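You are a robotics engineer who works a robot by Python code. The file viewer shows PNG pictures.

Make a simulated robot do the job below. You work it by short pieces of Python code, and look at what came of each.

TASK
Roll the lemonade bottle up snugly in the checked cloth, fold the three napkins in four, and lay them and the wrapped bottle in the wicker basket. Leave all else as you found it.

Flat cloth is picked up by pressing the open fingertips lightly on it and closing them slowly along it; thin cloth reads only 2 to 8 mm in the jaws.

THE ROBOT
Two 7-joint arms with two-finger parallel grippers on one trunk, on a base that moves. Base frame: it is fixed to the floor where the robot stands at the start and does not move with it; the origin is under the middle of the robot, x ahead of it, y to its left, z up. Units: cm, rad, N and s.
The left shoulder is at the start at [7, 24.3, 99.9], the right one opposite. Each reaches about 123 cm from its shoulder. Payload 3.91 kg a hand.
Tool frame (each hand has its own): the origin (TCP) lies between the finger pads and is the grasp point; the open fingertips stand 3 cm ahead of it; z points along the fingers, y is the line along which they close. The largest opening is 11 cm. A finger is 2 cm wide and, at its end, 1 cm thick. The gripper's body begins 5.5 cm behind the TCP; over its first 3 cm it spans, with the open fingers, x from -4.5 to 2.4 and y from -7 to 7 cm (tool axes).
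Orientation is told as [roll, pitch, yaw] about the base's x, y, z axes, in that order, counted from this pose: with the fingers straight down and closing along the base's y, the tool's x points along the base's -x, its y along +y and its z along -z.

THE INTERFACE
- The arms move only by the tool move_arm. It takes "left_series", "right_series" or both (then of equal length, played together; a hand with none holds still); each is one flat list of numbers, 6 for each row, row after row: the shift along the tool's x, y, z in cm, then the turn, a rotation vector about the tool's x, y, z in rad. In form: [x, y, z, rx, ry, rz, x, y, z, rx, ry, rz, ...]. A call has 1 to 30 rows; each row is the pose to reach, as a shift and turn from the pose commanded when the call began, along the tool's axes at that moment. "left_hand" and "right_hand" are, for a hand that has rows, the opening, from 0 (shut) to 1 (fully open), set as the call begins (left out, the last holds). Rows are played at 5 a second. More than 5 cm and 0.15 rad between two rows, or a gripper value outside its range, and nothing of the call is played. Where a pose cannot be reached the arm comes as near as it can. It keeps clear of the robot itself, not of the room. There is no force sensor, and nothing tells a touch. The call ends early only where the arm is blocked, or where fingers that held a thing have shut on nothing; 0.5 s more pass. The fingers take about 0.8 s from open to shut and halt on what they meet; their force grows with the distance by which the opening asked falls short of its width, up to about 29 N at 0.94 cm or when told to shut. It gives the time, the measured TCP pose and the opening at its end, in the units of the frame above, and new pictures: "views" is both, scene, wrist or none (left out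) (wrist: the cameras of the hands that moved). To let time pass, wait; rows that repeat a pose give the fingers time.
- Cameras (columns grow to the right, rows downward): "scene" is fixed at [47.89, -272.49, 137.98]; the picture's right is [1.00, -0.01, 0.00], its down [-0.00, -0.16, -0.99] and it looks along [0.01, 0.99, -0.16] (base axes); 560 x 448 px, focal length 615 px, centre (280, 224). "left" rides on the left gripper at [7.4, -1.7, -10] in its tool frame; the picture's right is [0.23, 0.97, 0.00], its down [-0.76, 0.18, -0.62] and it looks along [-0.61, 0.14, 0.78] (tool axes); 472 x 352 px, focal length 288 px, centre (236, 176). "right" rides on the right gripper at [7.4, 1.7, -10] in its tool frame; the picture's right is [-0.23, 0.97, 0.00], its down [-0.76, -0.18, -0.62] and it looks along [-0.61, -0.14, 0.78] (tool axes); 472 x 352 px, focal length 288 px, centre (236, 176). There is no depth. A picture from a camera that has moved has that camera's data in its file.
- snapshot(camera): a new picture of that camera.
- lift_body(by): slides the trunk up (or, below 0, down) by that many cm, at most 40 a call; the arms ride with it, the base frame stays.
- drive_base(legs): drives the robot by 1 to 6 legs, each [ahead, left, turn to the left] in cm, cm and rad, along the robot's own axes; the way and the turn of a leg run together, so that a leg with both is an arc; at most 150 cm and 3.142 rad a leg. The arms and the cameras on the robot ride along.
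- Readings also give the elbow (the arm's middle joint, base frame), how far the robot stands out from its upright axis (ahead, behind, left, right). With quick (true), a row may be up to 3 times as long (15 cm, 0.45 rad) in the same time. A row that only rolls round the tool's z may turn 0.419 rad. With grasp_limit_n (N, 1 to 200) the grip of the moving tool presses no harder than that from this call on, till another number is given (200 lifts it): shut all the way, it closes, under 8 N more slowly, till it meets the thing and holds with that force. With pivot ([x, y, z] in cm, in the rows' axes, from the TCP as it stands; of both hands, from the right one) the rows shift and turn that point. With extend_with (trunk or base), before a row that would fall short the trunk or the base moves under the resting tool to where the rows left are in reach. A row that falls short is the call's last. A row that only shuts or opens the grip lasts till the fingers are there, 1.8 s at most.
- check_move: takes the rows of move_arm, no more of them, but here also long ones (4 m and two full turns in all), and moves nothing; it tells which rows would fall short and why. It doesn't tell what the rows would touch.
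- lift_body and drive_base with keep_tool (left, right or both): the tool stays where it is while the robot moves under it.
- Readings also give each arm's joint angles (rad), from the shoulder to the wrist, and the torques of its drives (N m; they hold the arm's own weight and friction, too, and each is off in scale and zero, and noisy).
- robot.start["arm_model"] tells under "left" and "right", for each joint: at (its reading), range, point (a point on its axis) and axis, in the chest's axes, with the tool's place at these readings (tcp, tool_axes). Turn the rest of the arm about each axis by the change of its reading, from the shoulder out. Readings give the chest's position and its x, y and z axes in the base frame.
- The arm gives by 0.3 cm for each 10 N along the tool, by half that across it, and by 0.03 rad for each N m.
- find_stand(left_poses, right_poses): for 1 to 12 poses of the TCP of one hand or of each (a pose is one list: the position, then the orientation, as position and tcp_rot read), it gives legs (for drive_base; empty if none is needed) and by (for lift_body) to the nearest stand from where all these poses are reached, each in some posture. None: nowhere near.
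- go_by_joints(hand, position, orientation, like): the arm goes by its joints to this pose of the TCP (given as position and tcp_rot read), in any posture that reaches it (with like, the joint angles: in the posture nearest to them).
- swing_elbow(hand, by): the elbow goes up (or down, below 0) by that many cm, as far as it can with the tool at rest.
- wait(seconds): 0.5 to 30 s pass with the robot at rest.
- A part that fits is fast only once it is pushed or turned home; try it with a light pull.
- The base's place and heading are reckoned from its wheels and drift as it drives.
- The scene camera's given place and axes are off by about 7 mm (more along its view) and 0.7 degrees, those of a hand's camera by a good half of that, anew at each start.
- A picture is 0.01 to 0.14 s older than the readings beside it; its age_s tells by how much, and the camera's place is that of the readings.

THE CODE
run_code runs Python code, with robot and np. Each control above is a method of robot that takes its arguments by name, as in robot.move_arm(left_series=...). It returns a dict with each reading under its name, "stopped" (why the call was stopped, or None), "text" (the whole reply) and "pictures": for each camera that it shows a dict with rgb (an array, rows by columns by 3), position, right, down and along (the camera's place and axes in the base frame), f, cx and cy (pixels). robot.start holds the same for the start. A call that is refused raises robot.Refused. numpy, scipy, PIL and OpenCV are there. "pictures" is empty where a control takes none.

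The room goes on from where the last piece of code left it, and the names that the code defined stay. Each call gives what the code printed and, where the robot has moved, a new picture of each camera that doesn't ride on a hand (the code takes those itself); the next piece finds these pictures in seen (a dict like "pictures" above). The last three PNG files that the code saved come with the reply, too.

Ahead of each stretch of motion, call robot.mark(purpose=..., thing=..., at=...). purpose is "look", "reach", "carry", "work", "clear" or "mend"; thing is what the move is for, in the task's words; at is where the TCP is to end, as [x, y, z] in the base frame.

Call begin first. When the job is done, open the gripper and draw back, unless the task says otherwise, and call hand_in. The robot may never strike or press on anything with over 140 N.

Request:
begin()

```text
The code runs in /workdir/runs/start0.
time_s: 0.0
left_position: [72.34, 15.18, 100.91]
left_tcp_rot: [0.003, 0.002, -0.002]
left_opening: 11.0
left_joint angles: [1.881, 0.75, -1.571, 1.862, 1.845, -1.705, 1.129]
left_joint torques: [45.83, -9.54, 16.25, -1.68, 0.44, -0.28, 0.06]
left_elbow: [47.1, 58.4, 112.8]
right_position: [71.71, -38.93, 106.22]
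right_tcp_rot: [0.0, 0.004, 0.0]
right_opening: 11.0
right_joint angles: [2.217, 1.044, -1.906, 1.806, -1.216, 1.719, -2.407]
right_joint torques: [33.22, -19.33, 18.06, -6.15, -0.06, -0.07, 0.18]
right_elbow: [31.9, -69.2, 117.2]
trunk travel left (down, up): [-44.4, 49.6]
robot x, y, heading: [-0.32, 0.51, 0.0]
stands out: [78.0, 27.0, 66.0, 79.0]
chest position: [0.91, -0.13, 99.83]
chest axes: [[1.0, 0.0, -0.0091], [0.0, 1.0, 0.0013], [0.0091, -0.0013, 1.0]]
at 0 s; pictures: scene
```

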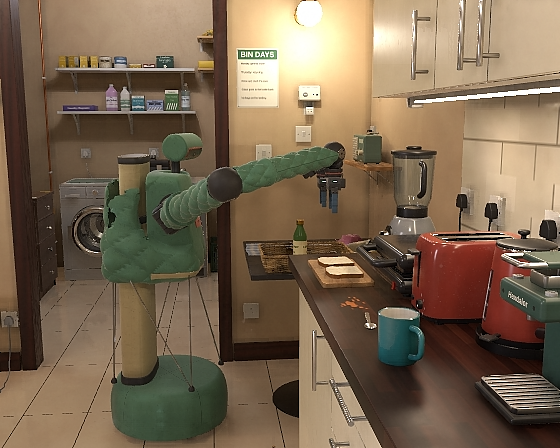

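```python
from PIL import Image
import os
def save(p,name,scale=1):
    im=Image.fromarray(np.asarray(p['rgb']).astype(np.uint8))
    if scale!=1: im=im.resize((int(im.width*scale),int(im.height*scale)),Image.LANCZOS)
    im.save(name)
print(robot.start.keys())
P0={}
for c in ['left','right','scene']:
    r=robot.snapshot(camera=c)
    P0[c]=r['pictures'][c]
    print({k:v for k,v in P0[c].items() if k!='rgb'})
save(P0['left'],'l.png',2);save(P0['right'],'r.png',2)
im=Image.fromarray(P0['scene']['rgb']).crop((230,190,400,300)).resize((1020,660),Image.LANCZOS);im.save('s.png')
print(robot.start['arm_model'])
```

```text
dict_keys(['stopped', 'text', 'time_s', 'left_position', 'left_tcp_rot', 'left_opening', 'left_joint angles', 'left_joint torques', 'left_elbow', 'right_position', 'right_tcp_rot', 'right_opening', 'right_joint angles', 'right_joint torques', 'right_elbow', 'trunk travel left (down, up)', 'robot x, y, heading', 'stands out', 'chest position', 'chest axes', 'pictures', 'arm_model'])
{'position': array([ 64.99,  13.43, 110.89]), 'right': array([-0.226 ,  0.9741,  0.003 ]), 'down': array([0.7633, 0.1752, 0.6219]), 'along': array([ 0.6052,  0.1428, -0.7831]), 'f': 288.4, 'cx': 236.0, 'cy': 176.0, 'age_s': 0.033}
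{'position': array([ 64.35, -37.15, 116.28]), 'right': array([ 0.2261,  0.9741, -0.0014]), 'down': array([ 0.764 , -0.1764,  0.6206]), 'along': array([ 0.6042, -0.1413, -0.7841]), 'f': 288.4, 'cx': 236.0, 'cy': 176.0, 'age_s': 0.025}
{'position': array([  47.89, -272.49,  137.98]), 'right': array([ 1.    , -0.0076,  0.    ]), 'down': array([-0.0012, -0.1552, -0.9879]), 'along': array([ 0.0075,  0.9879, -0.1552]), 'f': 615.4, 'cx': 280.0, 'cy': 224.0, 'age_s': 0.08}
{'left': {'at': [1.88216, 0.74997, -1.57045, 1.86209, 1.84446, -1.70571, 1.1287], 'range': [[-1.15192, 2.96706], [-0.40143, 2.56563], [-2.56563, 2.56563], [0.03491, 2.51327], [-2.86234, 2.86234], [-2.00713, 2.00713], [-3.00197, 3.00197]], 'point': [[6.09, 15.72, 0.11], [6.09, 24.38, 0.1], [17.36, 35.45, 3.82], [46.05, 58.55, 13.31], [55.92, 45.87, 16.61], [70.18, 15.44, 21.4], [70.27, 15.45, 15.9]], 'axis': [[0.0, -1.0, 0.0013], [-0.315, 0.0013, 0.9491], [-0.6945, -0.6819, -0.2296], [0.3152, -0.0015, -0.949], [-0.4202, 0.8964, -0.1409], [-0.9045, -0.4263, -0.0149], [-0.0163, -0.0005, 0.9999]], 'slides': [False, False, False, False, False, False, False], 'tcp': [70.49, 15.45, 2.4], 'tool_axes': [[-0.9999, 0.0018, -0.0163], [0.0018, 1.0, 0.0005], [0.0163, 0.0005, -0.9999]]}, 'right': {'at': [2.21692, 1.04318, -1.90625, 1.80676, -1.2158, 1.71897, -2.40629], 'range': [[-1.15192, 2.96706], [-0.40143, 2.56563], [-2.56563, 2.56563], [0.03491, 2.51327], [-2.86234, 2.86234], [-2.00713, 2.00713], [-3.00197, 3.00197]], 'point': [[6.09, -15.45, 0.15], [6.09, -24.12, 0.16], [12.57, -38.13, 5.16], [30.82, -69.05, 17.69], [44.67, -61.15, 21.51], [69.48, -38.59, 26.84], [69.56, -38.61, 21.35]], 'axis': [[0.0, -1.0, 0.0013], [0.6094, -0.0011, -0.7929], [0.3992, -0.8636, 0.308], [-0.3499, 0.167, 0.9218], [0.7307, 0.6644, 0.157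], [-0.6713, 0.7411, -0.012], [0.015, -0.0025, -0.9999]], 'slides': [False, False, False, False, False, False, False], 'tcp': [69.76, -38.64, 7.85], 'tool_axes': [[-0.9999, -0.0007, -0.015], [-0.0007, 1.0, -0.0025], [0.015, -0.0025, -0.9999]]}}
at 0 s; pictures: l.png, r.png, s.png
```

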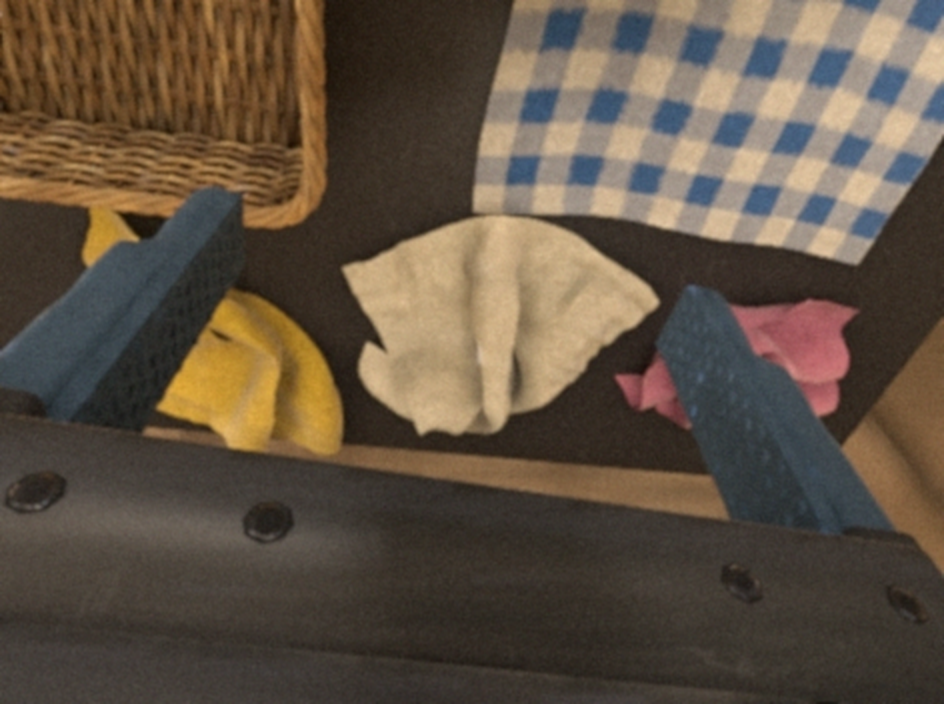

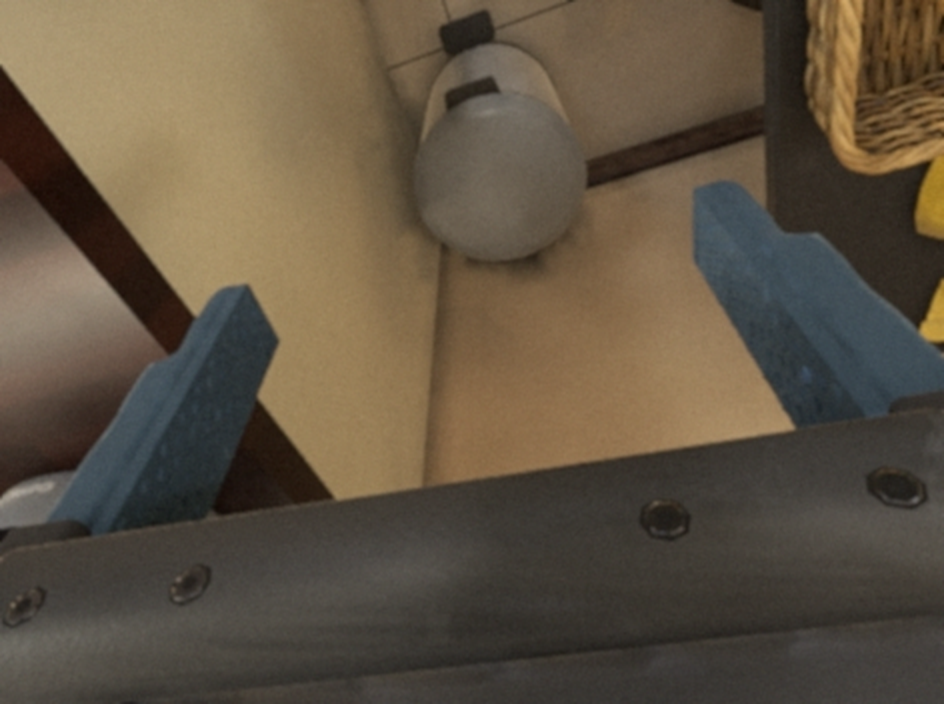

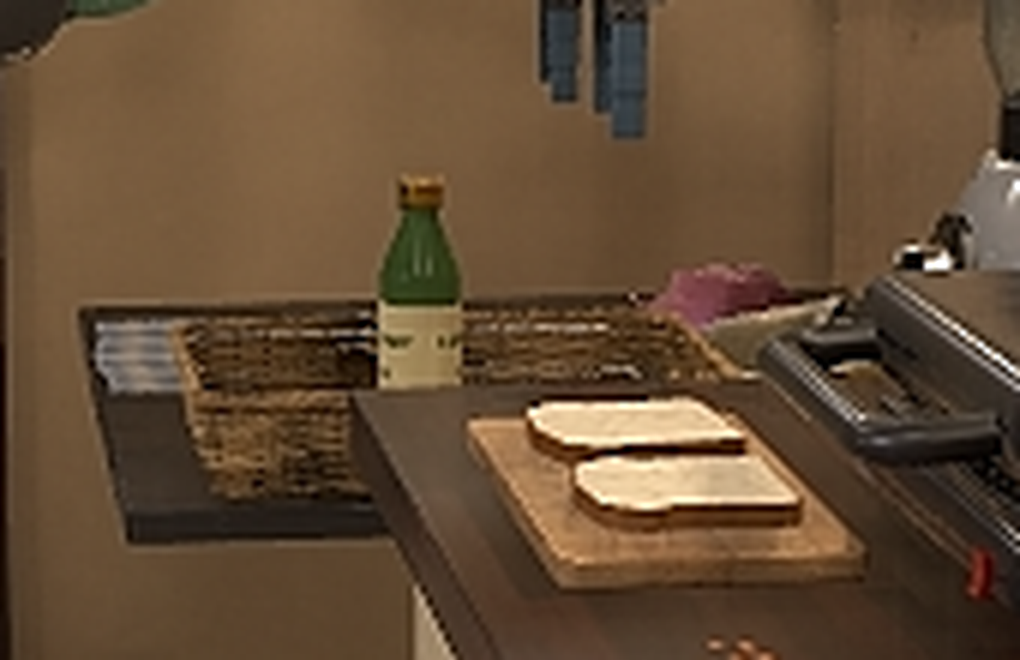

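```python
from scipy.spatial.transform import Rotation as Rot
import cv2
def ray(p,u,v):
    d=np.array(p['along'])+np.array(p['right'])*(u-p['cx'])/p['f']+np.array(p['down'])*(v-p['cy'])/p['f']
    return np.array(p['position'],float),d/np.linalg.norm(d)
def onz(p,u,v,z):
    o,d=ray(p,u,v);return o+d*(z-o[2])/d[2]
def proj(p,X):
    d=np.asarray(X,float)-np.array(p['position'])
    a=d@np.array(p['along'])
    return np.stack([p['cx']+p['f']*(d@np.array(p['right']))/a,p['cy']+p['f']*(d@np.array(p['down']))/a],-1)
def tri(*obs):
    A=np.zeros((3,3));b=np.zeros(3)
    for p,u,v in obs:
        o,d=ray(p,u,v);M=np.eye(3)-np.outer(d,d);A+=M;b+=M@o
    X=np.linalg.solve(A,b)
    return X.round(2),[ (proj(p,X)-[u,v]).round(1) for p,u,v in obs]
S=P0['scene'];L=P0['left'];R=P0['right']
print(tri((S,341.7,242),(L,155,107)))
for z in [70,72,75,78]:
    print(z,onz(S,251.3,275.8,z),onz(S,243.3,241.3,z),onz(R,384,10,z),onz(R,384,100,z),onz(L,180,224,z),onz(L,415,237,z),onz(L,470,160,z))
```

```text
(array([78.56,  8.66, 85.22]), [array([-0.3,  0.2]), array([-0.3,  1.8])])
70 [36.69929222  5.63983422 70.        ] [28.50721991 93.09484031 70.        ] [ 75.71622179 -18.5039796   70.        ] [ 89.67220245 -17.38257038  70.        ] [111.64804967  12.39682538  70.        ] [104.41216591  62.80064945  70.        ] [84.02541131 59.75101614 70.        ]
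72 [37.02852752 -2.5428617  72.        ] [29.0774694  82.33918158 72.        ] [ 75.22502811 -19.30977132  72.        ] [ 88.57789811 -18.23682403  72.        ] [109.36592447  12.44735972  72.        ] [102.48396019  60.38584635  72.        ] [83.09435671 57.48537583 72.        ]
75 [ 37.52238046 -14.81690557  75.        ] [29.93284363 66.20569348 75.        ] [ 74.48823758 -20.5184589   75.        ] [ 86.9364416  -19.51820452  75.        ] [105.94273667  12.52316124  75.        ] [99.59165161 56.76364169 75.        ] [81.69777481 54.08691537 75.        ]
78 [ 38.01623341 -27.09094945  78.        ] [30.78821786 50.07220538 78.        ] [ 73.75144706 -21.72714648  78.        ] [ 85.29498508 -20.799585    78.        ] [102.51954887  12.59896275  78.        ] [96.69934304 53.14143704 78.        ] [80.30119291 50.6884549  78.        ]
at 0 s; pictures: none, as the robot has not moved
```

```python
R0=np.diag([-1.,1,-1])
def RM(rpy): return Rot.from_euler('xyz',rpy).as_matrix()@R0
def RPY(Rm): return Rot.from_matrix(Rm@R0.T).as_euler('xyz')
ST=dict(robot.start)
CMD={h:(np.array(ST[h+'_position'],float),RM(ST[h+'_tcp_rot'])) for h in ['left','right']}
PICS=[]
def upd(r):
    for k,v in r.items():
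        if k not in('pictures',): ST[k]=v
def meas(h): return np.array(ST[h+'_position'],float),RM(ST[h+'_tcp_rot'])
def sync(h=None):
    for k in ([h] if h else ['left','right']): CMD[k]=meas(k)
def status():
    for h in ['left','right']:
        print(h,ST[h+'_position'],ST[h+'_tcp_rot'],'open',ST[h+'_opening'],'elbow',ST[h+'_elbow'],'q',np.round(ST[h+'_joint angles'],2).tolist())
    print('t',ST['time_s'],'stopped',ST['stopped'],'chest',ST['chest position'],'base',ST['robot x, y, heading'],'out',ST['stands out'])
def asR(o): 
    o=np.asarray(o,float); return o if o.shape==(3,3) else RM(o)
def dense(h,wps,N=40):
    p,Rm=CMD[h];out=[[p,Rm]]
    for w in wps:
        p2=np.array(w[0],float);R2=asR(w[1]) if len(w)>1 and w[1] is not None else Rm
        rv=Rot.from_matrix(Rm.T@R2).as_rotvec()
        for s in np.linspace(0,1,N+1)[1:]:
            out.append([p+(p2-p)*s,Rm@Rot.from_rotvec(rv*s).as_matrix()])
        p,Rm=p2,R2
    return out
def plan(paths,v=4.0,w=0.13,ease=True):
    # paths: hand -> list of waypoints (same count for both hands); common timing
    D={h:dense(h,wp) for h,wp in paths.items()}
    n=len(next(iter(D.values())))
    c=np.zeros(n)
    for i in range(1,n):
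        m=1e-6
        for h,d in D.items():
            m=max(m,np.linalg.norm(d[i][0]-d[i-1][0])/v,Rot.from_matrix(d[i-1][1].T@d[i][1]).magnitude()/w)
        c[i]=c[i-1]+m
    T=c[-1]
    if ease and T>2:
        k=int(np.ceil(T+1.0));wt=np.ones(k);wt[0]=0.55;wt[-1]=0.45
    else:
        k=max(1,int(np.ceil(T)));wt=np.ones(k)
    ss=np.cumsum(wt)/wt.sum()*T
    out={}
    for h,d in D.items():
        L_=[]
        for s in ss:
            f=np.interp(s,c,np.arange(n));i=min(int(f),n-2);a=f-i
            p=d[i][0]*(1-a)+d[i+1][0]*a
            Rm=d[i][1]@Rot.from_rotvec(Rot.from_matrix(d[i][1].T@d[i+1][1]).as_rotvec()*a).as_matrix()
            L_.append((p,Rm))
        out[h]=L_
    return out
def rows(h,poses):
    p0,Rr=CMD[h];o=[]
    for p,Rm in poses:
        o+=list(Rr.T@(p-p0))+list(Rot.from_matrix(Rr.T@Rm).as_rotvec())
    return [round(float(x),4) for x in o]
def play(PL,lh=None,rh=None,views=None,verbose=True,**kw):
    n=len(next(iter(PL.values())));i=0;r=None
    while i<n:
        # keep each call's total turn under pi
        j=min(n,i+30)
        for h in PL:
            for k in range(i,j):
                if Rot.from_matrix(CMD[h][1].T@PL[h][k][1]).magnitude()>2.9: j=min(j,k);break
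        a=dict(kw)
        for h in PL: a[h+'_series']=rows(h,PL[h][i:j])
        if lh is not None: a['left_hand']=lh
        if rh is not None: a['right_hand']=rh
        if views and j==n: a['views']=views
        r=robot.move_arm(**a);upd(r)
        bad=r['stopped'] is not None
        for h in PL:
            CMD[h]=PL[h][j-1]
            e=np.linalg.norm(meas(h)[0]-CMD[h][0])
            if bad or e>1.2:
                print('!!',h,'err',round(e,2),r['stopped']);sync(h);bad=True
        if bad: print(r['text']);break
        i=j
    if verbose: status()
    return r
def go(left=None,right=None,lh=None,rh=None,v=4.0,w=0.13,hold=0,ease=True,**kw):
    paths={}
    if left is not None: paths['left']=left
    if right is not None: paths['right']=right
    PL=plan(paths,v,w,ease)
    for h in PL: PL[h]+= [PL[h][-1]]*hold
    return play(PL,lh,rh,**kw)
def chk(left=None,right=None):
    a={}
    for h,wp in (('left',left),('right',right)):
        if wp is not None: a[h+'_series']=rows(h,[(np.array(w[0],float),asR(w[1])) for w in wp])
    r=robot.check_move(**a);print(r['text']);return r
def snap(c):
    p=robot.snapshot(camera=c)['pictures'][c];PICS.append((c,p));return p
print(onz(R,350,80,0),onz(R,0,35,91),onz(R,165,250,91),onz(S,288,255,91),onz(S,260,360,0))
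lw=[([57,26,122],[0,0.44,0])];rw=[([56,-14,124],[0,0.28,0])]
chk(lw,rw)
```

```text
[115.87893806  -1.66831764   0.        ] [ 65.41246336 -56.98018251  91.        ] [ 94.48969675 -54.40922951  91.        ] [ 52.57489022 -47.86732684  91.        ] [38.55723295 79.86564673  0.        ]
every row is in reach
at 0 s; pictures: scene
```

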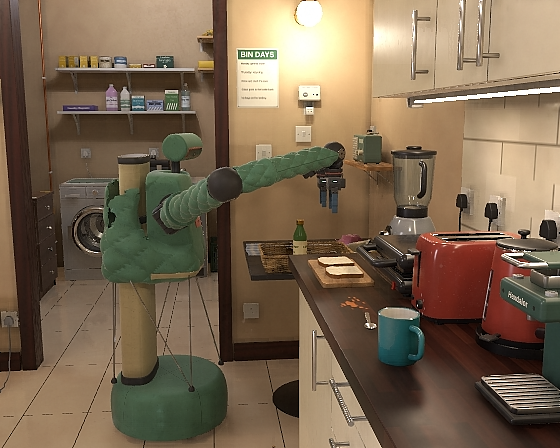

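```python
robot.mark(purpose='look',thing='checked cloth, lemonade bottle and napkins',at=[57,26,122])
r=go(lw,rw)
L1=snap('left');R1=snap('right')
save(L1,'l.png',2);save(R1,'r.png',2)
```

```text
!! left err 14.13 stopped in row 7 (left hand): the arm was blocked; the commanded pose is now the measured one
!! right err 17.08 stopped in row 7 (left hand): the arm was blocked; the commanded pose is now the measured one
time_s: 1.8
left_position: [64.68, 20.55, 111.46]
left_tcp_rot: [0.0, 0.218, 0.0]
left_opening: 11.0
left_joint angles: [2.087, 0.831, -1.63, 1.864, 2.194, -1.869, 1.114]
left_joint torques: [41.79, -13.2, 15.32, -4.68, 0.76, -0.51, 0.12]
left_elbow: [41.2, 61.7, 119.0]
right_position: [63.8, -26.34, 115.13]
right_tcp_rot: [0.0, 0.134, 0.0]
right_opening: 11.0
right_joint angles: [2.306, 0.899, -1.822, 1.871, -0.939, 1.829, -2.152]
right_joint torques: [33.5, -17.03, 16.58, -8.15, 0.06, -0.11, 0.3]
right_elbow: [34.7, -64.3, 123.6]
left joints allow a turn about the tool's z of: [4.189, -2.269]
right joints allow a turn about the tool's z of: [5.411, -0.873]
trunk travel left (down, up): [-44.4, 49.6]
robot x, y, heading: [-0.32, 0.5, 0.0]
stands out: [75.0, 27.0, 70.0, 74.0]
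chest position: [0.94, -0.18, 99.8]
chest axes: [[1.0, 0.0007, -0.0094], [-0.0006, 1.0, 0.0017], [0.0094, -0.0017, 1.0]]
stopped in row 7 (left hand): the arm was blocked; the commanded pose is now the measured one
left [64.68, 20.55, 111.46] [0.0, 0.218, 0.0] open 11.0 elbow [41.2, 61.7, 119.0] q [2.09, 0.83, -1.63, 1.86, 2.19, -1.87, 1.11]
right [63.8, -26.34, 115.13] [0.0, 0.134, 0.0] open 11.0 elbow [34.7, -64.3, 123.6] q [2.31, 0.9, -1.82, 1.87, -0.94, 1.83, -2.15]
t 1.8 stopped stopped in row 7 (left hand): the arm was blocked; the commanded pose is now the measured one chest [0.94, -0.18, 99.8] base [-0.32, 0.5, 0.0] out [75.0, 27.0, 70.0, 74.0]
at 2 s; pictures: scene, l.png, r.png
```

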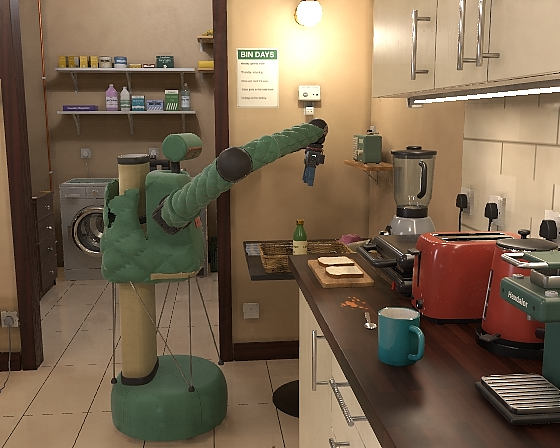

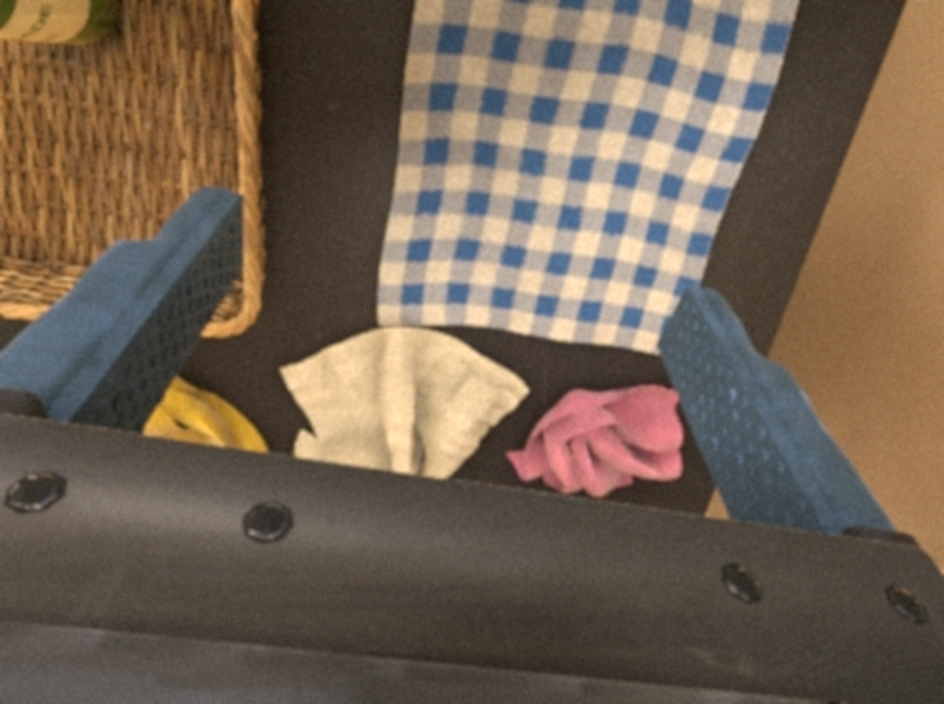

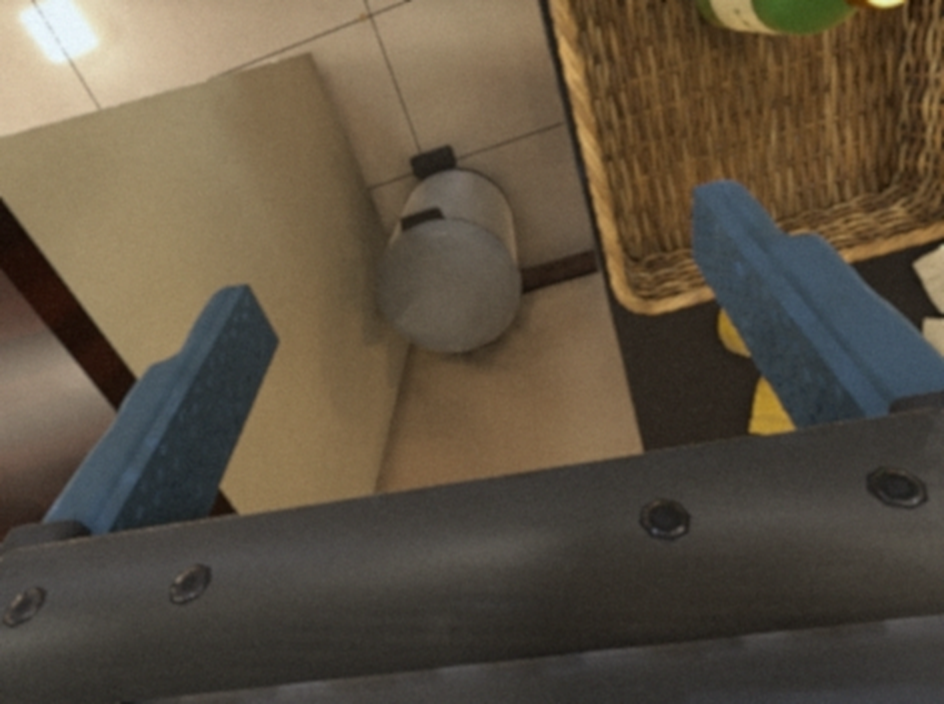

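```python
S1=snap('scene')
from PIL import ImageDraw
im=Image.fromarray(S1['rgb']).crop((190,70,420,300)).resize((1150,1150),Image.LANCZOS)
d=ImageDraw.Draw(im)
def dot(X,c):
    u,v=proj(S1,X);u=(u+0.5-190)*5;v=(v+0.5-70)*5;d.ellipse((u-3,v-3,u+3,v+3),fill=c)
for h in ['left','right']:
    p,Rm=meas(h)
    for s in(-1,1): dot(p+Rm@np.array([0,s*6,3]),'red' if h=='left' else 'yellow')
    dot(ST[h+'_elbow'],'red' if h=='left' else 'yellow')
    dot(p-19*Rm[:,2],'red' if h=='left' else 'yellow')
im.save('s.png')
im=Image.fromarray(S1['rgb']).crop((90,300,330,448)).resize((1200,740),Image.LANCZOS);im.save('s2.png')
# table corner / cloth corners between the two left pictures
print(tri((L,237,106),(L1,189,163)),tri((L,430,132),(L1,329,176)),tri((L,171,133),(L1,140,184)),tri((L,330,151),(L1,264,195)),tri((L,308,188),(L1,253,226)))
```

```text
(array([81.35, 17.45, 74.72]), [array([-0.2,  0.9]), array([ 0.1, -0.7])]) (array([77.16, 41.44, 79.05]), [array([ 0.2, -0.5]), array([-0.1,  0.3])]) (array([88.27,  9.01, 73.33]), [array([-0.1,  0.2]), array([ 0.1, -0.2])]) (array([84.97, 32.48, 75.13]), [array([-0.1,  0.4]), array([ 0.1, -0.3])]) (array([93.  , 32.41, 74.39]), [array([ 0., -0.]), array([-0.,  0.])])
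at 2 s; pictures: s.png, s2.png
```

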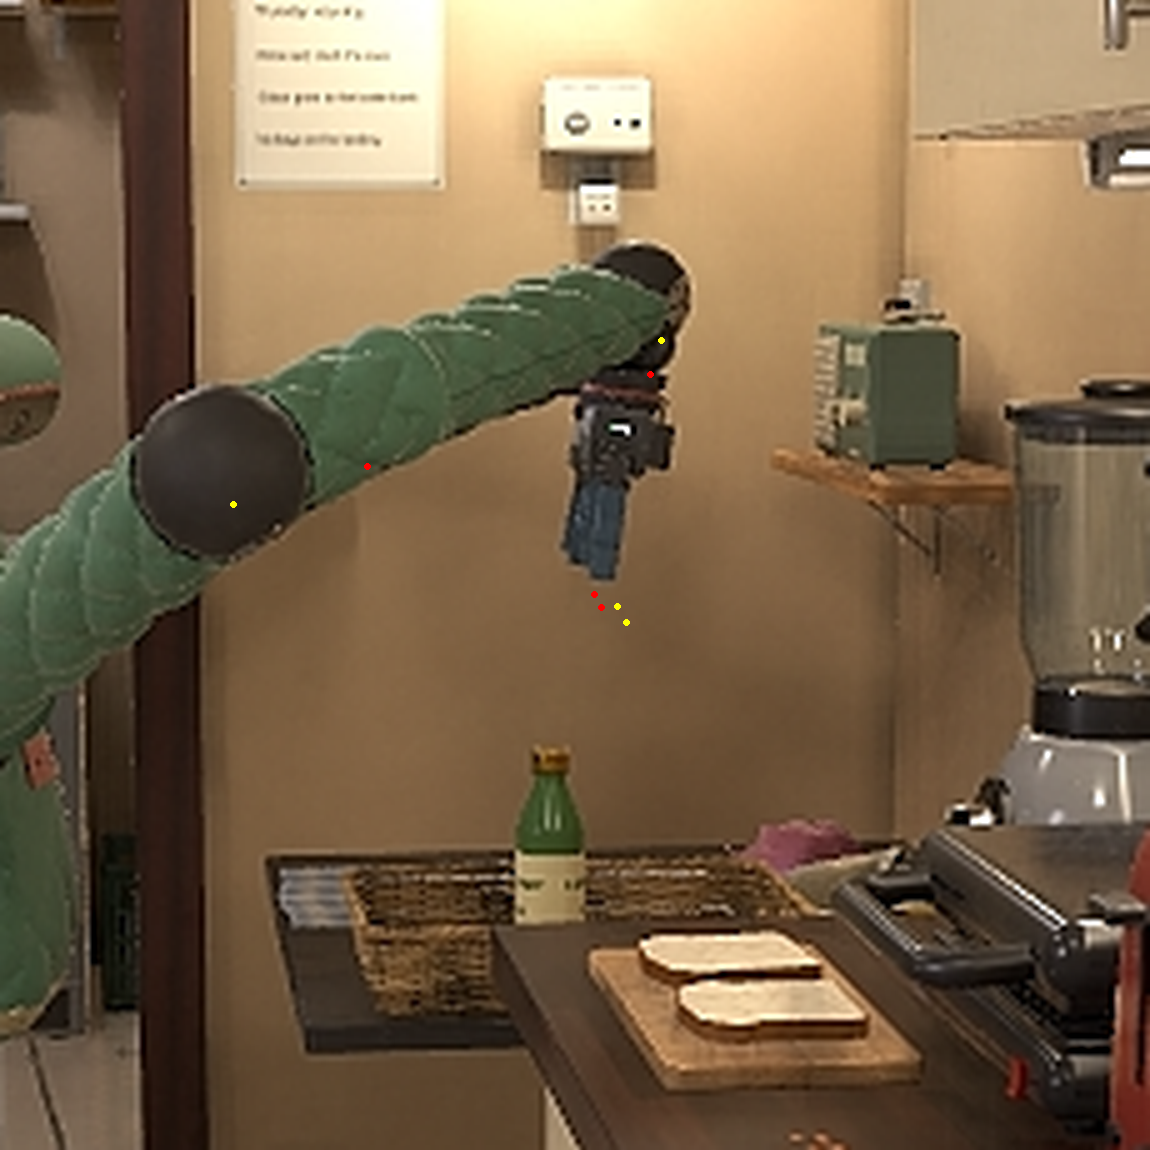

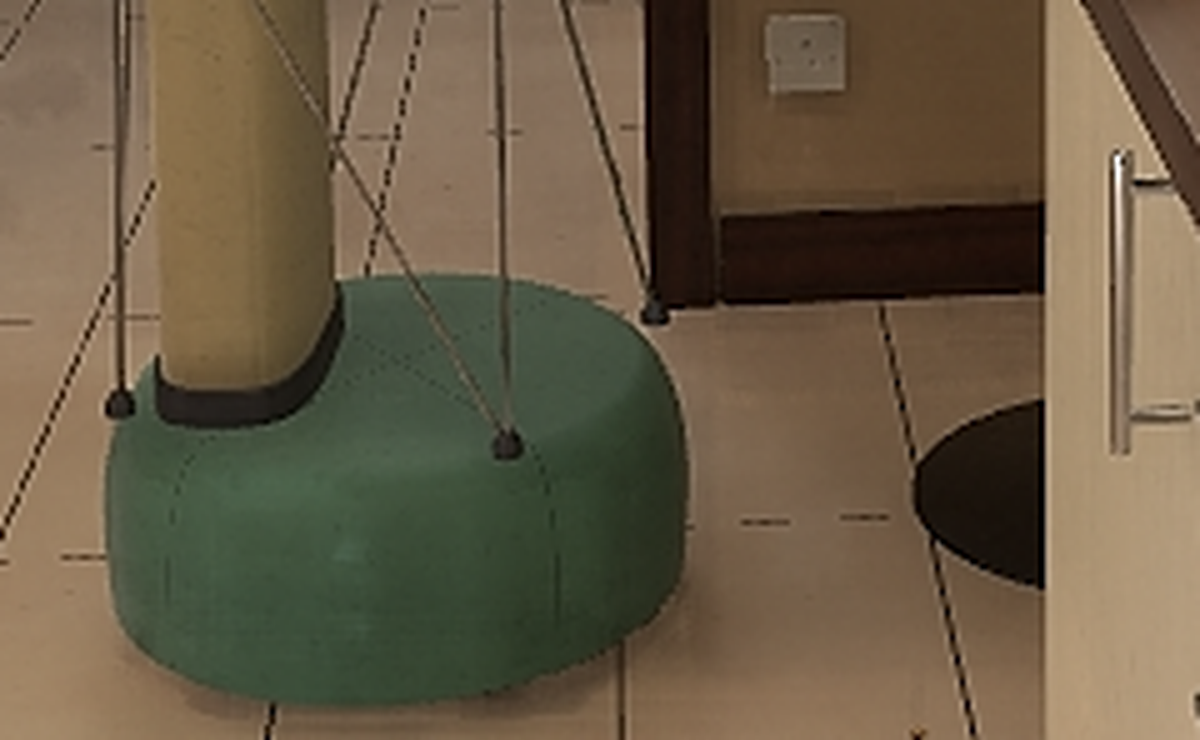

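```python
from scipy.optimize import least_squares
AM=robot.start['arm_model']
def chestT():
    return np.array(ST['chest position'],float),np.array(ST['chest axes'],float).T
def fk(h,q,chest=None):
    m=AM[h];Rc=np.eye(3);t=np.zeros(3);pts=[]
    for i in range(7):
        a=np.array(m['axis'][i]);a=a/np.linalg.norm(a);p=np.array(m['point'][i])
        pts.append(Rc@p+t)
        Ri=Rot.from_rotvec(a*(q[i]-m['at'][i])).as_matrix()
        t=t+Rc@(p-Ri@p);Rc=Rc@Ri
    tcp=Rc@np.array(m['tcp'])+t;Rt=Rc@np.array(m['tool_axes']).T
    c,C=chest if chest is not None else chestT()
    return C@tcp+c,C@Rt,np.array([C@x+c for x in pts])
for h in ['left','right']:
    p,Rt,pts=fk(h,ST[h+'_joint angles']);print(h,p.round(2),RPY(Rt).round(3),pts.round(1).tolist(),meas(h)[0])
# scene camera correction from the right fingertips / elbow
pR,RR=meas('right')
Xs=[pR+RR@np.array([0,-6,3]),np.array(ST['right_elbow']),pR-19*RR[:,2]]
Us=np.array([[603,579],[222,470],[643,291]])/5+[190,70]-0.5
def corr(p,rv,dt=(0,0,0)):
    q=dict(p);M=Rot.from_rotvec(rv).as_matrix()
    for k in['right','down','along']: q[k]=M@np.array(p[k])
    q['position']=np.array(p['position'])+dt
    return q
f=lambda x: np.r_[np.concatenate([proj(corr(S1,x),X)-u for X,u in zip(Xs,Us)]),x[1]*100]
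x=least_squares(f,np.zeros(3));print(x.x,x.fun.round(1));SRV=x.x
SC=corr(S1,SRV)
print('wall foot',onz(SC,234,360.5,0),onz(SC,298,358.5,0),'frame',onz(SC,226,361,0))
for z in[73,74,75]: print(z,onz(SC,251.3-.5,275-.5,z),onz(SC,243.3-.5,241.5-.5,z),onz(R1,275,30,z),onz(R1,320,225,z),onz(L1,452,2,z),onz(L1,355,250,z))
print('counter',onz(SC,288.5,255,90))
def family(h,p,Rm,q0,chest=None,angs=range(-90,91,15)):
    res=[];lo,hi=np.array(AM[h]['range']).T
    sh=fk(h,q0,chest)[2][1];w=p-19*Rm[:,2];ax=(w-sh)/np.linalg.norm(w-sh)
    up=np.array([0,0,1.])-ax*ax[2];up/=np.linalg.norm(up);out=np.cross(up,ax)*(1 if h=='left' else -1)
    for a in angs:
        dirv=np.cos(np.radians(a))*out+np.sin(np.radians(a))*up;nv=np.cross(ax,dirv)
        def g(q):
            P,Rt,pts=fk(h,q,chest);e=pts[3]-sh
            return np.r_[P-p,30*Rot.from_matrix(Rt.T@Rm).as_rotvec(),30*np.arctan2(e@nv,e@dirv)]
        s=least_squares(g,np.clip(q0,lo+1e-3,hi-1e-3),bounds=(lo,hi),max_nfev=60)
        res.append((a,round(np.linalg.norm(s.fun),1),s.x.round(2).tolist(),fk(h,s.x,chest)[2][3].round(0).tolist()))
    return res
for p in([45,35,78],[75,45,78]):
    for r_ in family('left',np.array(p,float),RM([0,0,0]),np.array(ST['left_joint angles']),angs=range(0,91,15)): print(p,r_)
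```

```text
left [ 63.67  20.72 112.08] [-0.003  0.209 -0.001] [[7.0, 15.5, 99.9], [7.0, 24.2, 99.9], [16.5, 36.2, 105.3], [41.2, 61.7, 119.0], [51.6, 49.9, 123.8], [67.6, 20.8, 130.7], [66.5, 20.8, 125.3]] [ 64.68  20.55 111.46]
right [ 62.77 -26.2  115.91] [-0.002  0.124 -0.002] [[7.0, -15.6, 99.9], [7.0, -24.3, 99.9], [14.5, -37.0, 106.6], [34.7, -64.4, 123.6], [46.1, -53.6, 128.4], [65.1, -26.2, 134.8], [64.4, -26.2, 129.3]] [ 63.8  -26.34 115.13]
[-0.01349925  0.0066666  -0.00624159] [ 1.4  0.1 -1.3 -1.2 -0.1  1.1  0.7]
wall foot [25.0161452  66.21216125  0.        ] [62.22132218 68.1163105   0.        ] frame [20.42677206 65.60171265  0.        ]
73 [ 38.60946987 -18.87381049  73.        ] [31.89425227 53.98081157 73.        ] [ 62.61437345 -20.83724515  73.        ] [105.7828464 -16.9619892  73.       ] [47.5430837  52.51690304 73.        ] [96.01915826 57.27098209 73.        ]
74 [ 38.75229121 -22.77679894  74.        ] [32.14041644 48.9566378  74.        ] [ 62.52384446 -20.9070163   74.        ] [104.87889225 -17.10478194  74.        ] [47.78599366 51.84045921 74.        ] [95.28865307 56.49907482 74.        ]
75 [ 38.89511254 -26.67978739  75.        ] [32.38658061 43.93246403 75.        ] [ 62.43331547 -20.97678745  75.        ] [103.97493811 -17.24757468  75.        ] [48.02890363 51.16401537 75.        ] [94.55814789 55.72716755 75.        ]
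counter [ 53.59231295 -57.79191907  90.        ]
[45, 35, 78] (0, np.float64(0.0), [1.36, 1.43, -1.43, 2.51, 1.5, -1.56, 1.08], [18.0, 77.0, 98.0])
[45, 35, 78] (15, np.float64(0.5), [2.41, 1.31, -2.57, 2.51, 1.55, -1.32, 1.1], [20.0, 76.0, 110.0])
[45, 35, 78] (30, np.float64(5.0), [2.4, 1.12, -2.57, 2.49, 1.61, -1.26, 1.19], [26.0, 72.0, 116.0])
[45, 35, 78] (45, np.float64(9.3), [2.4, 0.95, -2.57, 2.48, 1.65, -1.2, 1.28], [32.0, 67.0, 122.0])
[45, 35, 78] (60, np.float64(13.2), [2.4, 0.78, -2.57, 2.5, 1.68, -1.14, 1.39], [36.0, 61.0, 127.0])
[45, 35, 78] (75, np.float64(16.9), [2.4, 0.61, -2.57, 2.51, 1.68, -1.07, 1.52], [40.0, 54.0, 131.0])
[45, 35, 78] (90, np.float64(20.2), [2.4, 0.45, -2.57, 2.51, 1.7, -1.01, 1.62], [43.0, 46.0, 134.0])
[75, 45, 78] (0, np.float64(0.0), [1.51, 1.14, -1.54, 1.78, 1.54, -1.55, 0.64], [33.0, 72.0, 98.0])
[75, 45, 78] (15, np.float64(0.0), [1.94, 1.09, -2.11, 1.78, 1.7, -1.34, 0.63], [34.0, 71.0, 108.0])
[75, 45, 78] (30, np.float64(0.0), [2.22, 0.96, -2.52, 1.78, 1.87, -1.13, 0.59], [35.0, 67.0, 117.0])
[75, 45, 78] (45, np.float64(5.1), [2.23, 0.85, -2.57, 1.74, 1.94, -1.13, 0.58], [38.0, 63.0, 120.0])
[75, 45, 78] (60, np.float64(10.8), [2.21, 0.75, -2.57, 1.68, 1.99, -1.17, 0.59], [42.0, 60.0, 122.0])
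[75, 45, 78] (75, np.float64(16.4), [2.19, 0.65, -2.57, 1.63, 2.03, -1.21, 0.61], [45.0, 55.0, 123.0])
[75, 45, 78] (90, np.float64(21.6), [2.16, 0.54, -2.57, 1.56, 2.07, -1.26, 0.62], [48.0, 50.0, 124.0])
at 2 s; pictures: none, as the robot has not moved
```

```python
c0,C0=chestT()
for dz in [20,35,48]:
  for p in([45,35,78],[80,45,78],[95,40,78]):
    print('dz',dz,p)
    for r_ in family('left',np.array(p,float),RM([0,0,0]),np.array([0.6,0.6,-0.8,1.8,1.3,-1.5,1.0]),chest=(c0+[0,0,dz],C0),angs=[-90,-75,-60,-45,-30,-15,0,30]): print('   ',r_[0],float(r_[1]),r_[2],r_[3])
```

```text
dz 20 [45, 35, 78]
    -90 7.1 [-0.19, -0.05, 0.27, 2.41, 0.0, -2.01, -0.28] [0.0, 22.0, 66.0]
    -75 6.2 [-0.23, 0.24, 0.17, 2.4, 0.32, -2.01, 0.08] [-2.0, 37.0, 68.0]
    -60 3.7 [-0.21, 0.48, 0.06, 2.39, 0.57, -2.01, 0.36] [1.0, 50.0, 72.0]
    -45 0.4 [-0.14, 0.68, -0.06, 2.38, 0.75, -2.01, 0.58] [5.0, 58.0, 78.0]
    -30 0.0 [-0.09, 0.91, -0.22, 2.38, 0.89, -1.84, 0.76] [8.0, 66.0, 86.0]
    -15 0.0 [0.06, 1.13, -0.46, 2.38, 0.99, -1.64, 0.91] [12.0, 72.0, 96.0]
    0 0.0 [0.52, 1.31, -1.01, 2.38, 1.06, -1.42, 1.04] [17.0, 76.0, 106.0]
    30 1.1 [1.91, 1.16, -2.57, 2.38, 1.14, -1.03, 1.27] [30.0, 73.0, 125.0]
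dz 20 [80, 45, 78]
    -90 2.6 [0.5, 0.14, 0.24, 1.56, -0.0, -2.01, -0.28] [36.0, 32.0, 75.0]
    -75 1.7 [0.48, 0.32, 0.04, 1.56, 0.3, -2.01, -0.05] [34.0, 42.0, 76.0]
    -60 0.0 [0.5, 0.49, -0.14, 1.56, 0.55, -1.99, 0.13] [33.0, 49.0, 80.0]
    -45 0.0 [0.55, 0.66, -0.37, 1.56, 0.79, -1.87, 0.29] [33.0, 56.0, 85.0]
    -30 0.0 [0.67, 0.82, -0.64, 1.56, 1.0, -1.72, 0.41] [33.0, 62.0, 91.0]
    -15 0.0 [0.87, 0.94, -0.99, 1.56, 1.18, -1.55, 0.5] [35.0, 66.0, 99.0]
    0 0.0 [1.16, 1.0, -1.42, 1.56, 1.35, -1.37, 0.56] [37.0, 68.0, 108.0]
    30 0.0 [1.75, 0.9, -2.3, 1.56, 1.71, -0.99, 0.58] [43.0, 65.0, 124.0]
dz 20 [95, 40, 78]
    -90 0.0 [0.78, 0.12, 0.13, 1.11, -0.0, -1.9, -0.18] [47.0, 31.0, 84.0]
    -75 0.0 [0.78, 0.26, -0.1, 1.11, 0.27, -1.88, -0.03] [46.0, 38.0, 85.0]
    -60 0.0 [0.81, 0.39, -0.34, 1.11, 0.52, -1.83, 0.11] [46.0, 44.0, 88.0]
    -45 0.0 [0.87, 0.51, -0.59, 1.11, 0.77, -1.74, 0.23] [46.0, 49.0, 91.0]
    -30 0.0 [0.98, 0.6, -0.87, 1.11, 1.0, -1.63, 0.32] [47.0, 53.0, 96.0]
    -15 0.0 [1.12, 0.67, -1.18, 1.11, 1.22, -1.5, 0.38] [48.0, 55.0, 102.0]
    0 0.0 [1.29, 0.7, -1.51, 1.11, 1.43, -1.36, 0.42] [49.0, 56.0, 108.0]
    30 0.0 [1.61, 0.63, -2.17, 1.11, 1.88, -1.08, 0.39] [52.0, 54.0, 120.0]
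dz 35 [45, 35, 78]
    -90 0.0 [-0.21, -0.06, 0.27, 2.18, -0.0, -1.96, -0.28] [-1.0, 22.0, 81.0]
    -75 0.0 [-0.25, 0.16, 0.14, 2.18, 0.2, -1.94, -0.02] [-3.0, 33.0, 82.0]
    -60 0.0 [-0.27, 0.38, 0.0, 2.18, 0.39, -1.87, 0.22] [-3.0, 44.0, 86.0]
    -45 0.0 [-0.25, 0.61, -0.14, 2.18, 0.55, -1.76, 0.44] [-1.0, 55.0, 91.0]
    -30 0.0 [-0.18, 0.82, -0.32, 2.18, 0.68, -1.62, 0.64] [4.0, 63.0, 97.0]
    -15 0.0 [-0.02, 1.02, -0.59, 2.18, 0.78, -1.46, 0.82] [9.0, 69.0, 105.0]
    0 0.0 [0.34, 1.18, -1.05, 2.18, 0.85, -1.29, 0.99] [17.0, 73.0, 113.0]
    30 0.0 [1.45, 1.11, -2.36, 2.18, 0.91, -0.92, 1.33] [33.0, 71.0, 129.0]
dz 35 [80, 45, 78]
    -90 0.0 [0.43, 0.12, 0.25, 1.39, -0.0, -1.83, -0.28] [33.0, 32.0, 88.0]
    -75 0.0 [0.41, 0.28, 0.05, 1.39, 0.24, -1.81, -0.1] [31.0, 39.0, 89.0]
    -60 0.0 [0.42, 0.44, -0.16, 1.39, 0.47, -1.75, 0.07] [30.0, 47.0, 91.0]
    -45 0.0 [0.47, 0.59, -0.39, 1.39, 0.69, -1.66, 0.21] [31.0, 53.0, 96.0]
    -30 0.0 [0.57, 0.73, -0.66, 1.39, 0.89, -1.53, 0.33] [32.0, 59.0, 101.0]
    -15 0.0 [0.74, 0.84, -0.99, 1.39, 1.07, -1.39, 0.43] [34.0, 62.0, 108.0]
    0 0.0 [0.97, 0.9, -1.37, 1.39, 1.25, -1.23, 0.5] [37.0, 64.0, 115.0]
    30 0.0 [1.45, 0.84, -2.16, 1.39, 1.62, -0.89, 0.55] [45.0, 62.0, 128.0]
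dz 35 [95, 40, 78]
    -90 0.0 [0.74, 0.12, 0.13, 0.89, -0.0, -1.63, -0.18] [46.0, 31.0, 98.0]
    -75 0.0 [0.73, 0.23, -0.11, 0.89, 0.24, -1.62, -0.06] [45.0, 36.0, 98.0]
    -60 0.0 [0.76, 0.33, -0.35, 0.89, 0.48, -1.58, 0.05] [45.0, 41.0, 100.0]
    -45 0.0 [0.81, 0.43, -0.61, 0.89, 0.71, -1.51, 0.14] [45.0, 45.0, 103.0]
    -30 0.0 [0.9, 0.51, -0.89, 0.89, 0.94, -1.43, 0.22] [46.0, 48.0, 106.0]
    -15 0.0 [1.0, 0.56, -1.18, 0.89, 1.16, -1.33, 0.28] [48.0, 50.0, 111.0]
    0 0.0 [1.13, 0.59, -1.49, 0.89, 1.38, -1.21, 0.32] [50.0, 51.0, 115.0]
    30 0.0 [1.38, 0.54, -2.1, 0.89, 1.86, -0.98, 0.31] [54.0, 49.0, 124.0]
dz 48 [45, 35, 78]
    -90 0.0 [-0.25, -0.07, 0.27, 1.95, -0.0, -1.69, -0.28] [-3.0, 21.0, 95.0]
    -75 0.0 [-0.29, 0.13, 0.11, 1.95, 0.16, -1.67, -0.05] [-5.0, 32.0, 96.0]
    -60 0.0 [-0.3, 0.34, -0.05, 1.95, 0.31, -1.62, 0.17] [-5.0, 42.0, 98.0]
    -45 0.0 [-0.27, 0.55, -0.22, 1.95, 0.45, -1.54, 0.38] [-2.0, 52.0, 102.0]
    -30 0.0 [-0.19, 0.75, -0.43, 1.95, 0.57, -1.43, 0.57] [3.0, 60.0, 107.0]
    -15 0.0 [-0.02, 0.92, -0.71, 1.95, 0.66, -1.3, 0.76] [9.0, 66.0, 113.0]
    0 0.0 [0.28, 1.05, -1.12, 1.95, 0.74, -1.15, 0.94] [17.0, 70.0, 120.0]
    30 0.0 [1.11, 1.02, -2.17, 1.95, 0.8, -0.84, 1.33] [34.0, 69.0, 132.0]
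dz 48 [80, 45, 78]
    -90 0.0 [0.42, 0.11, 0.25, 1.15, -0.0, -1.58, -0.28] [32.0, 31.0, 100.0]
    -75 0.0 [0.4, 0.25, 0.03, 1.15, 0.22, -1.56, -0.13] [31.0, 38.0, 101.0]
    -60 0.0 [0.41, 0.39, -0.19, 1.15, 0.43, -1.52, 0.01] [30.0, 44.0, 103.0]
    -45 0.0 [0.46, 0.51, -0.44, 1.15, 0.63, -1.44, 0.14] [31.0, 50.0, 106.0]
    -30 0.0 [0.54, 0.63, -0.71, 1.15, 0.83, -1.34, 0.25] [33.0, 54.0, 111.0]
    -15 0.0 [0.68, 0.72, -1.02, 1.15, 1.02, -1.23, 0.34] [35.0, 57.0, 116.0]
    0 0.0 [0.85, 0.77, -1.36, 1.15, 1.21, -1.09, 0.41] [39.0, 59.0, 121.0]
    30 0.0 [1.22, 0.73, -2.06, 1.15, 1.61, -0.8, 0.47] [46.0, 58.0, 132.0]
dz 48 [95, 40, 78]
    -90 0.0 [0.82, 0.13, 0.12, 0.47, -0.0, -1.3, -0.18] [49.0, 32.0, 114.0]
    -75 0.0 [0.82, 0.19, -0.13, 0.47, 0.24, -1.29, -0.11] [48.0, 34.0, 114.0]
    -60 0.0 [0.83, 0.25, -0.39, 0.47, 0.47, -1.27, -0.05] [48.0, 36.0, 115.0]
    -45 0.0 [0.87, 0.3, -0.66, 0.47, 0.71, -1.23, 0.01] [49.0, 38.0, 116.0]
    -30 0.0 [0.91, 0.34, -0.93, 0.47, 0.95, -1.19, 0.05] [49.0, 39.0, 118.0]
    -15 0.0 [0.96, 0.37, -1.2, 0.47, 1.19, -1.13, 0.09] [50.0, 40.0, 119.0]
    0 0.0 [1.03, 0.38, -1.48, 0.47, 1.43, -1.07, 0.1] [51.0, 41.0, 121.0]
    30 0.0 [1.15, 0.36, -2.03, 0.47, 1.95, -0.95, 0.09] [54.0, 40.0, 125.0]
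at 2 s; pictures: none, as the robot has not moved
```

```python
robot.mark(purpose='mend',thing='left elbow away from the wall',at=[79,13,102])
r=go(left=[([79,13,102],[0,0,0])])
L2=snap('left')
if ST['stopped'] is None and ST['left_elbow'][1]<57:
    r=robot.lift_body(by=38,keep_tool='both');upd(r);sync();status();print(r['text'][:300])
```

```text
left [78.82, 13.06, 102.1] [-0.002, 0.002, -0.002] open 11.0 elbow [49.1, 54.0, 116.7] q [1.96, 0.65, -1.69, 1.68, 1.89, -1.65, 1.03]
right [63.68, -26.37, 115.16] [-0.002, 0.133, 0.0] open 11.0 elbow [34.6, -64.4, 123.6] q [2.31, 0.9, -1.82, 1.87, -0.94, 1.83, -2.15]
t 4.2 stopped None chest [0.93, -0.1, 99.84] base [-0.32, 0.51, 0.0] out [85.0, 27.0, 62.0, 74.0]
left [78.79, 13.04, 102.06] [-0.003, 0.003, -0.002] open 11.0 elbow [52.5, 53.7, 137.4] q [1.59, 0.64, -1.9, 1.73, 1.53, -1.25, 1.09]
right [63.72, -26.38, 115.08] [-0.002, 0.133, 0.0] open 11.0 elbow [38.9, -66.9, 147.7] q [1.92, 0.97, -2.07, 2.11, -1.39, 1.36, -2.09]
t 10.3 stopped None chest [1.37, -0.16, 137.74] base [-0.32, 0.51, 0.0] out [85.0, 27.0, 63.0, 76.0]
time_s: 10.3
left_position: [78.79, 13.04, 102.06]
left_tcp_rot: [-0.003, 0.003, -0.002]
left_opening: 11.0
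left_joint angles: [1.588, 0.639, -1.897, 1.728, 1.531, -1.25, 1.093]
left_joint torques: [50.82, -5.06, 17.6, 3.09, 0.58, -0.31, -0.02]
left_elbow: [52.5, 53.7, 137.4]
right_position: [63.72,
at 10 s; pictures: scene
```

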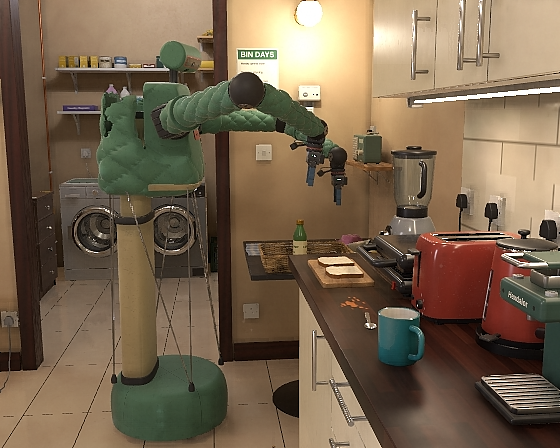

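```python
for r_ in family('left',*meas('left'),np.array(ST['left_joint angles']),angs=[0,-30,-45,-60]): print('   ',r_[0],float(r_[1]),r_[2],r_[3])
r=robot.swing_elbow(hand='left',by=-36);upd(r);sync('left');status();print(r['text'][-300:])
rw=[([50,-2,122],[0,0.36,0.2])]
for r_ in family('right',np.array(rw[0][0],float),RM(rw[0][1]),np.array(ST['right_joint angles']),angs=[15,0]): print('   ',r_[0],float(r_[1]),r_[2],r_[3])
chk(right=rw)
```

```text
0 0.0 [1.37, 0.66, -1.62, 1.7, 1.4, -1.43, 1.06] [52.0, 54.0, 129.0]
    -30 0.0 [0.93, 0.56, -0.99, 1.7, 1.06, -1.81, 0.92] [47.0, 50.0, 111.0]
    -45 0.0 [0.77, 0.43, -0.73, 1.7, 0.85, -1.98, 0.8] [44.0, 45.0, 104.0]
    -60 2.8 [0.64, 0.32, -0.55, 1.71, 0.65, -2.01, 0.66] [41.0, 39.0, 98.0]
left [78.79, 13.05, 102.15] [-0.005, 0.003, -0.002] open 11.0 elbow [43.0, 43.7, 102.4] q [0.74, 0.41, -0.68, 1.73, 0.81, -2.01, 0.78]
right [63.71, -26.4, 115.13] [0.0, 0.133, 0.0] open 11.0 elbow [39.0, -66.9, 147.8] q [1.92, 0.96, -2.07, 2.1, -1.39, 1.36, -2.09]
t 13.1 stopped None chest [1.29, -0.28, 137.83] base [-0.32, 0.51, 0.0] out [86.0, 27.0, 53.0, 76.0]
-2.1, 0.03, -0.09, 0.18]
right_elbow: [39.0, -66.9, 147.8]
trunk travel left (down, up): [-82.4, 11.6]
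robot x, y, heading: [-0.32, 0.51, 0.0]
stands out: [86.0, 27.0, 53.0, 76.0]
chest position: [1.29, -0.28, 137.83]
chest axes: [[1.0, 0.0002, -0.0094], [-0.0002, 1.0, 0.002], [0.0094, -0.002, 1.0]]
    15 0.0 [1.86, 0.55, -1.83, 2.18, -1.07, 1.42, -1.82] [54.0, -50.0, 150.0]
    0 0.0 [1.59, 0.58, -1.55, 2.18, -1.18, 1.64, -1.72] [55.0, -51.0, 139.0]
every row is in reach
at 13 s; pictures: scene
```

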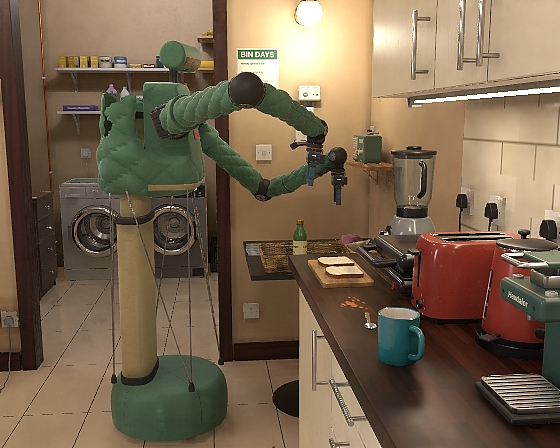

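```python
robot.mark(purpose='reach',thing='checked cloth and lemonade bottle',at=[64,30,99])
r=go(left=[([64,30,99],[0,0,-0.8])],right=[([50,-6,122],[0,0.36,0.2])])
L3=snap('left');R3=snap('right')
save(L3,'l.png',2);save(R3,'r.png',2)
```

```text
!! left err 8.86 stopped in row 7 (left hand): the arm was blocked; the commanded pose is now the measured one
!! right err 9.71 stopped in row 7 (left hand): the arm was blocked; the commanded pose is now the measured one
time_s: 14.8
left_position: [69.49, 23.19, 100.42]
left_tcp_rot: [0.0, 0.0, -0.496]
left_opening: 11.0
left_joint angles: [0.784, 0.803, -0.922, 1.962, 1.091, -1.772, 0.435]
left_joint torques: [35.62, 9.51, 14.24, 12.59, 0.48, -0.38, 0.29]
left_elbow: [36.5, 61.1, 111.3]
right_position: [55.19, -13.81, 119.49]
right_tcp_rot: [-0.005, 0.279, 0.121]
right_opening: 11.0
right_joint angles: [1.937, 0.764, -1.979, 2.21, -1.185, 1.4, -1.946]
right_joint torques: [36.36, -6.44, 16.39, -3.18, 0.22, -0.06, 0.21]
right_elbow: [46.2, -59.2, 151.3]
left joints allow a turn about the tool's z of: [3.491, -2.618]
right joints allow a turn about the tool's z of: [5.236, -1.047]
trunk travel left (down, up): [-82.4, 11.6]
robot x, y, heading: [-0.33, 0.51, 0.002]
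stands out: [76.0, 27.0, 70.0, 69.0]
chest position: [1.14, -0.41, 137.82]
chest axes: [[1.0, 0.0009, -0.0083], [-0.0009, 1.0, 0.003], [0.0083, -0.003, 1.0]]
stopped in row 7 (left hand): the arm was blocked; the commanded pose is now the measured one
left [69.49, 23.19, 100.42] [0.0, 0.0, -0.496] open 11.0 elbow [36.5, 61.1, 111.3] q [0.78, 0.8, -0.92, 1.96, 1.09, -1.77, 0.44]
right [55.19, -13.81, 119.49] [-0.005, 0.279, 0.121] open 11.0 elbow [46.2, -59.2, 151.3] q [1.94, 0.76, -1.98, 2.21, -1.18, 1.4, -1.95]
t 14.8 stopped stopped in row 7 (left hand): the arm was blocked; the commanded pose is now the measured one chest [1.14, -0.41, 137.82] base [-0.33, 0.51, 0.002] out [76.0, 27.0, 70.0, 69.0]
at 15 s; pictures: scene, l.png, r.png
```

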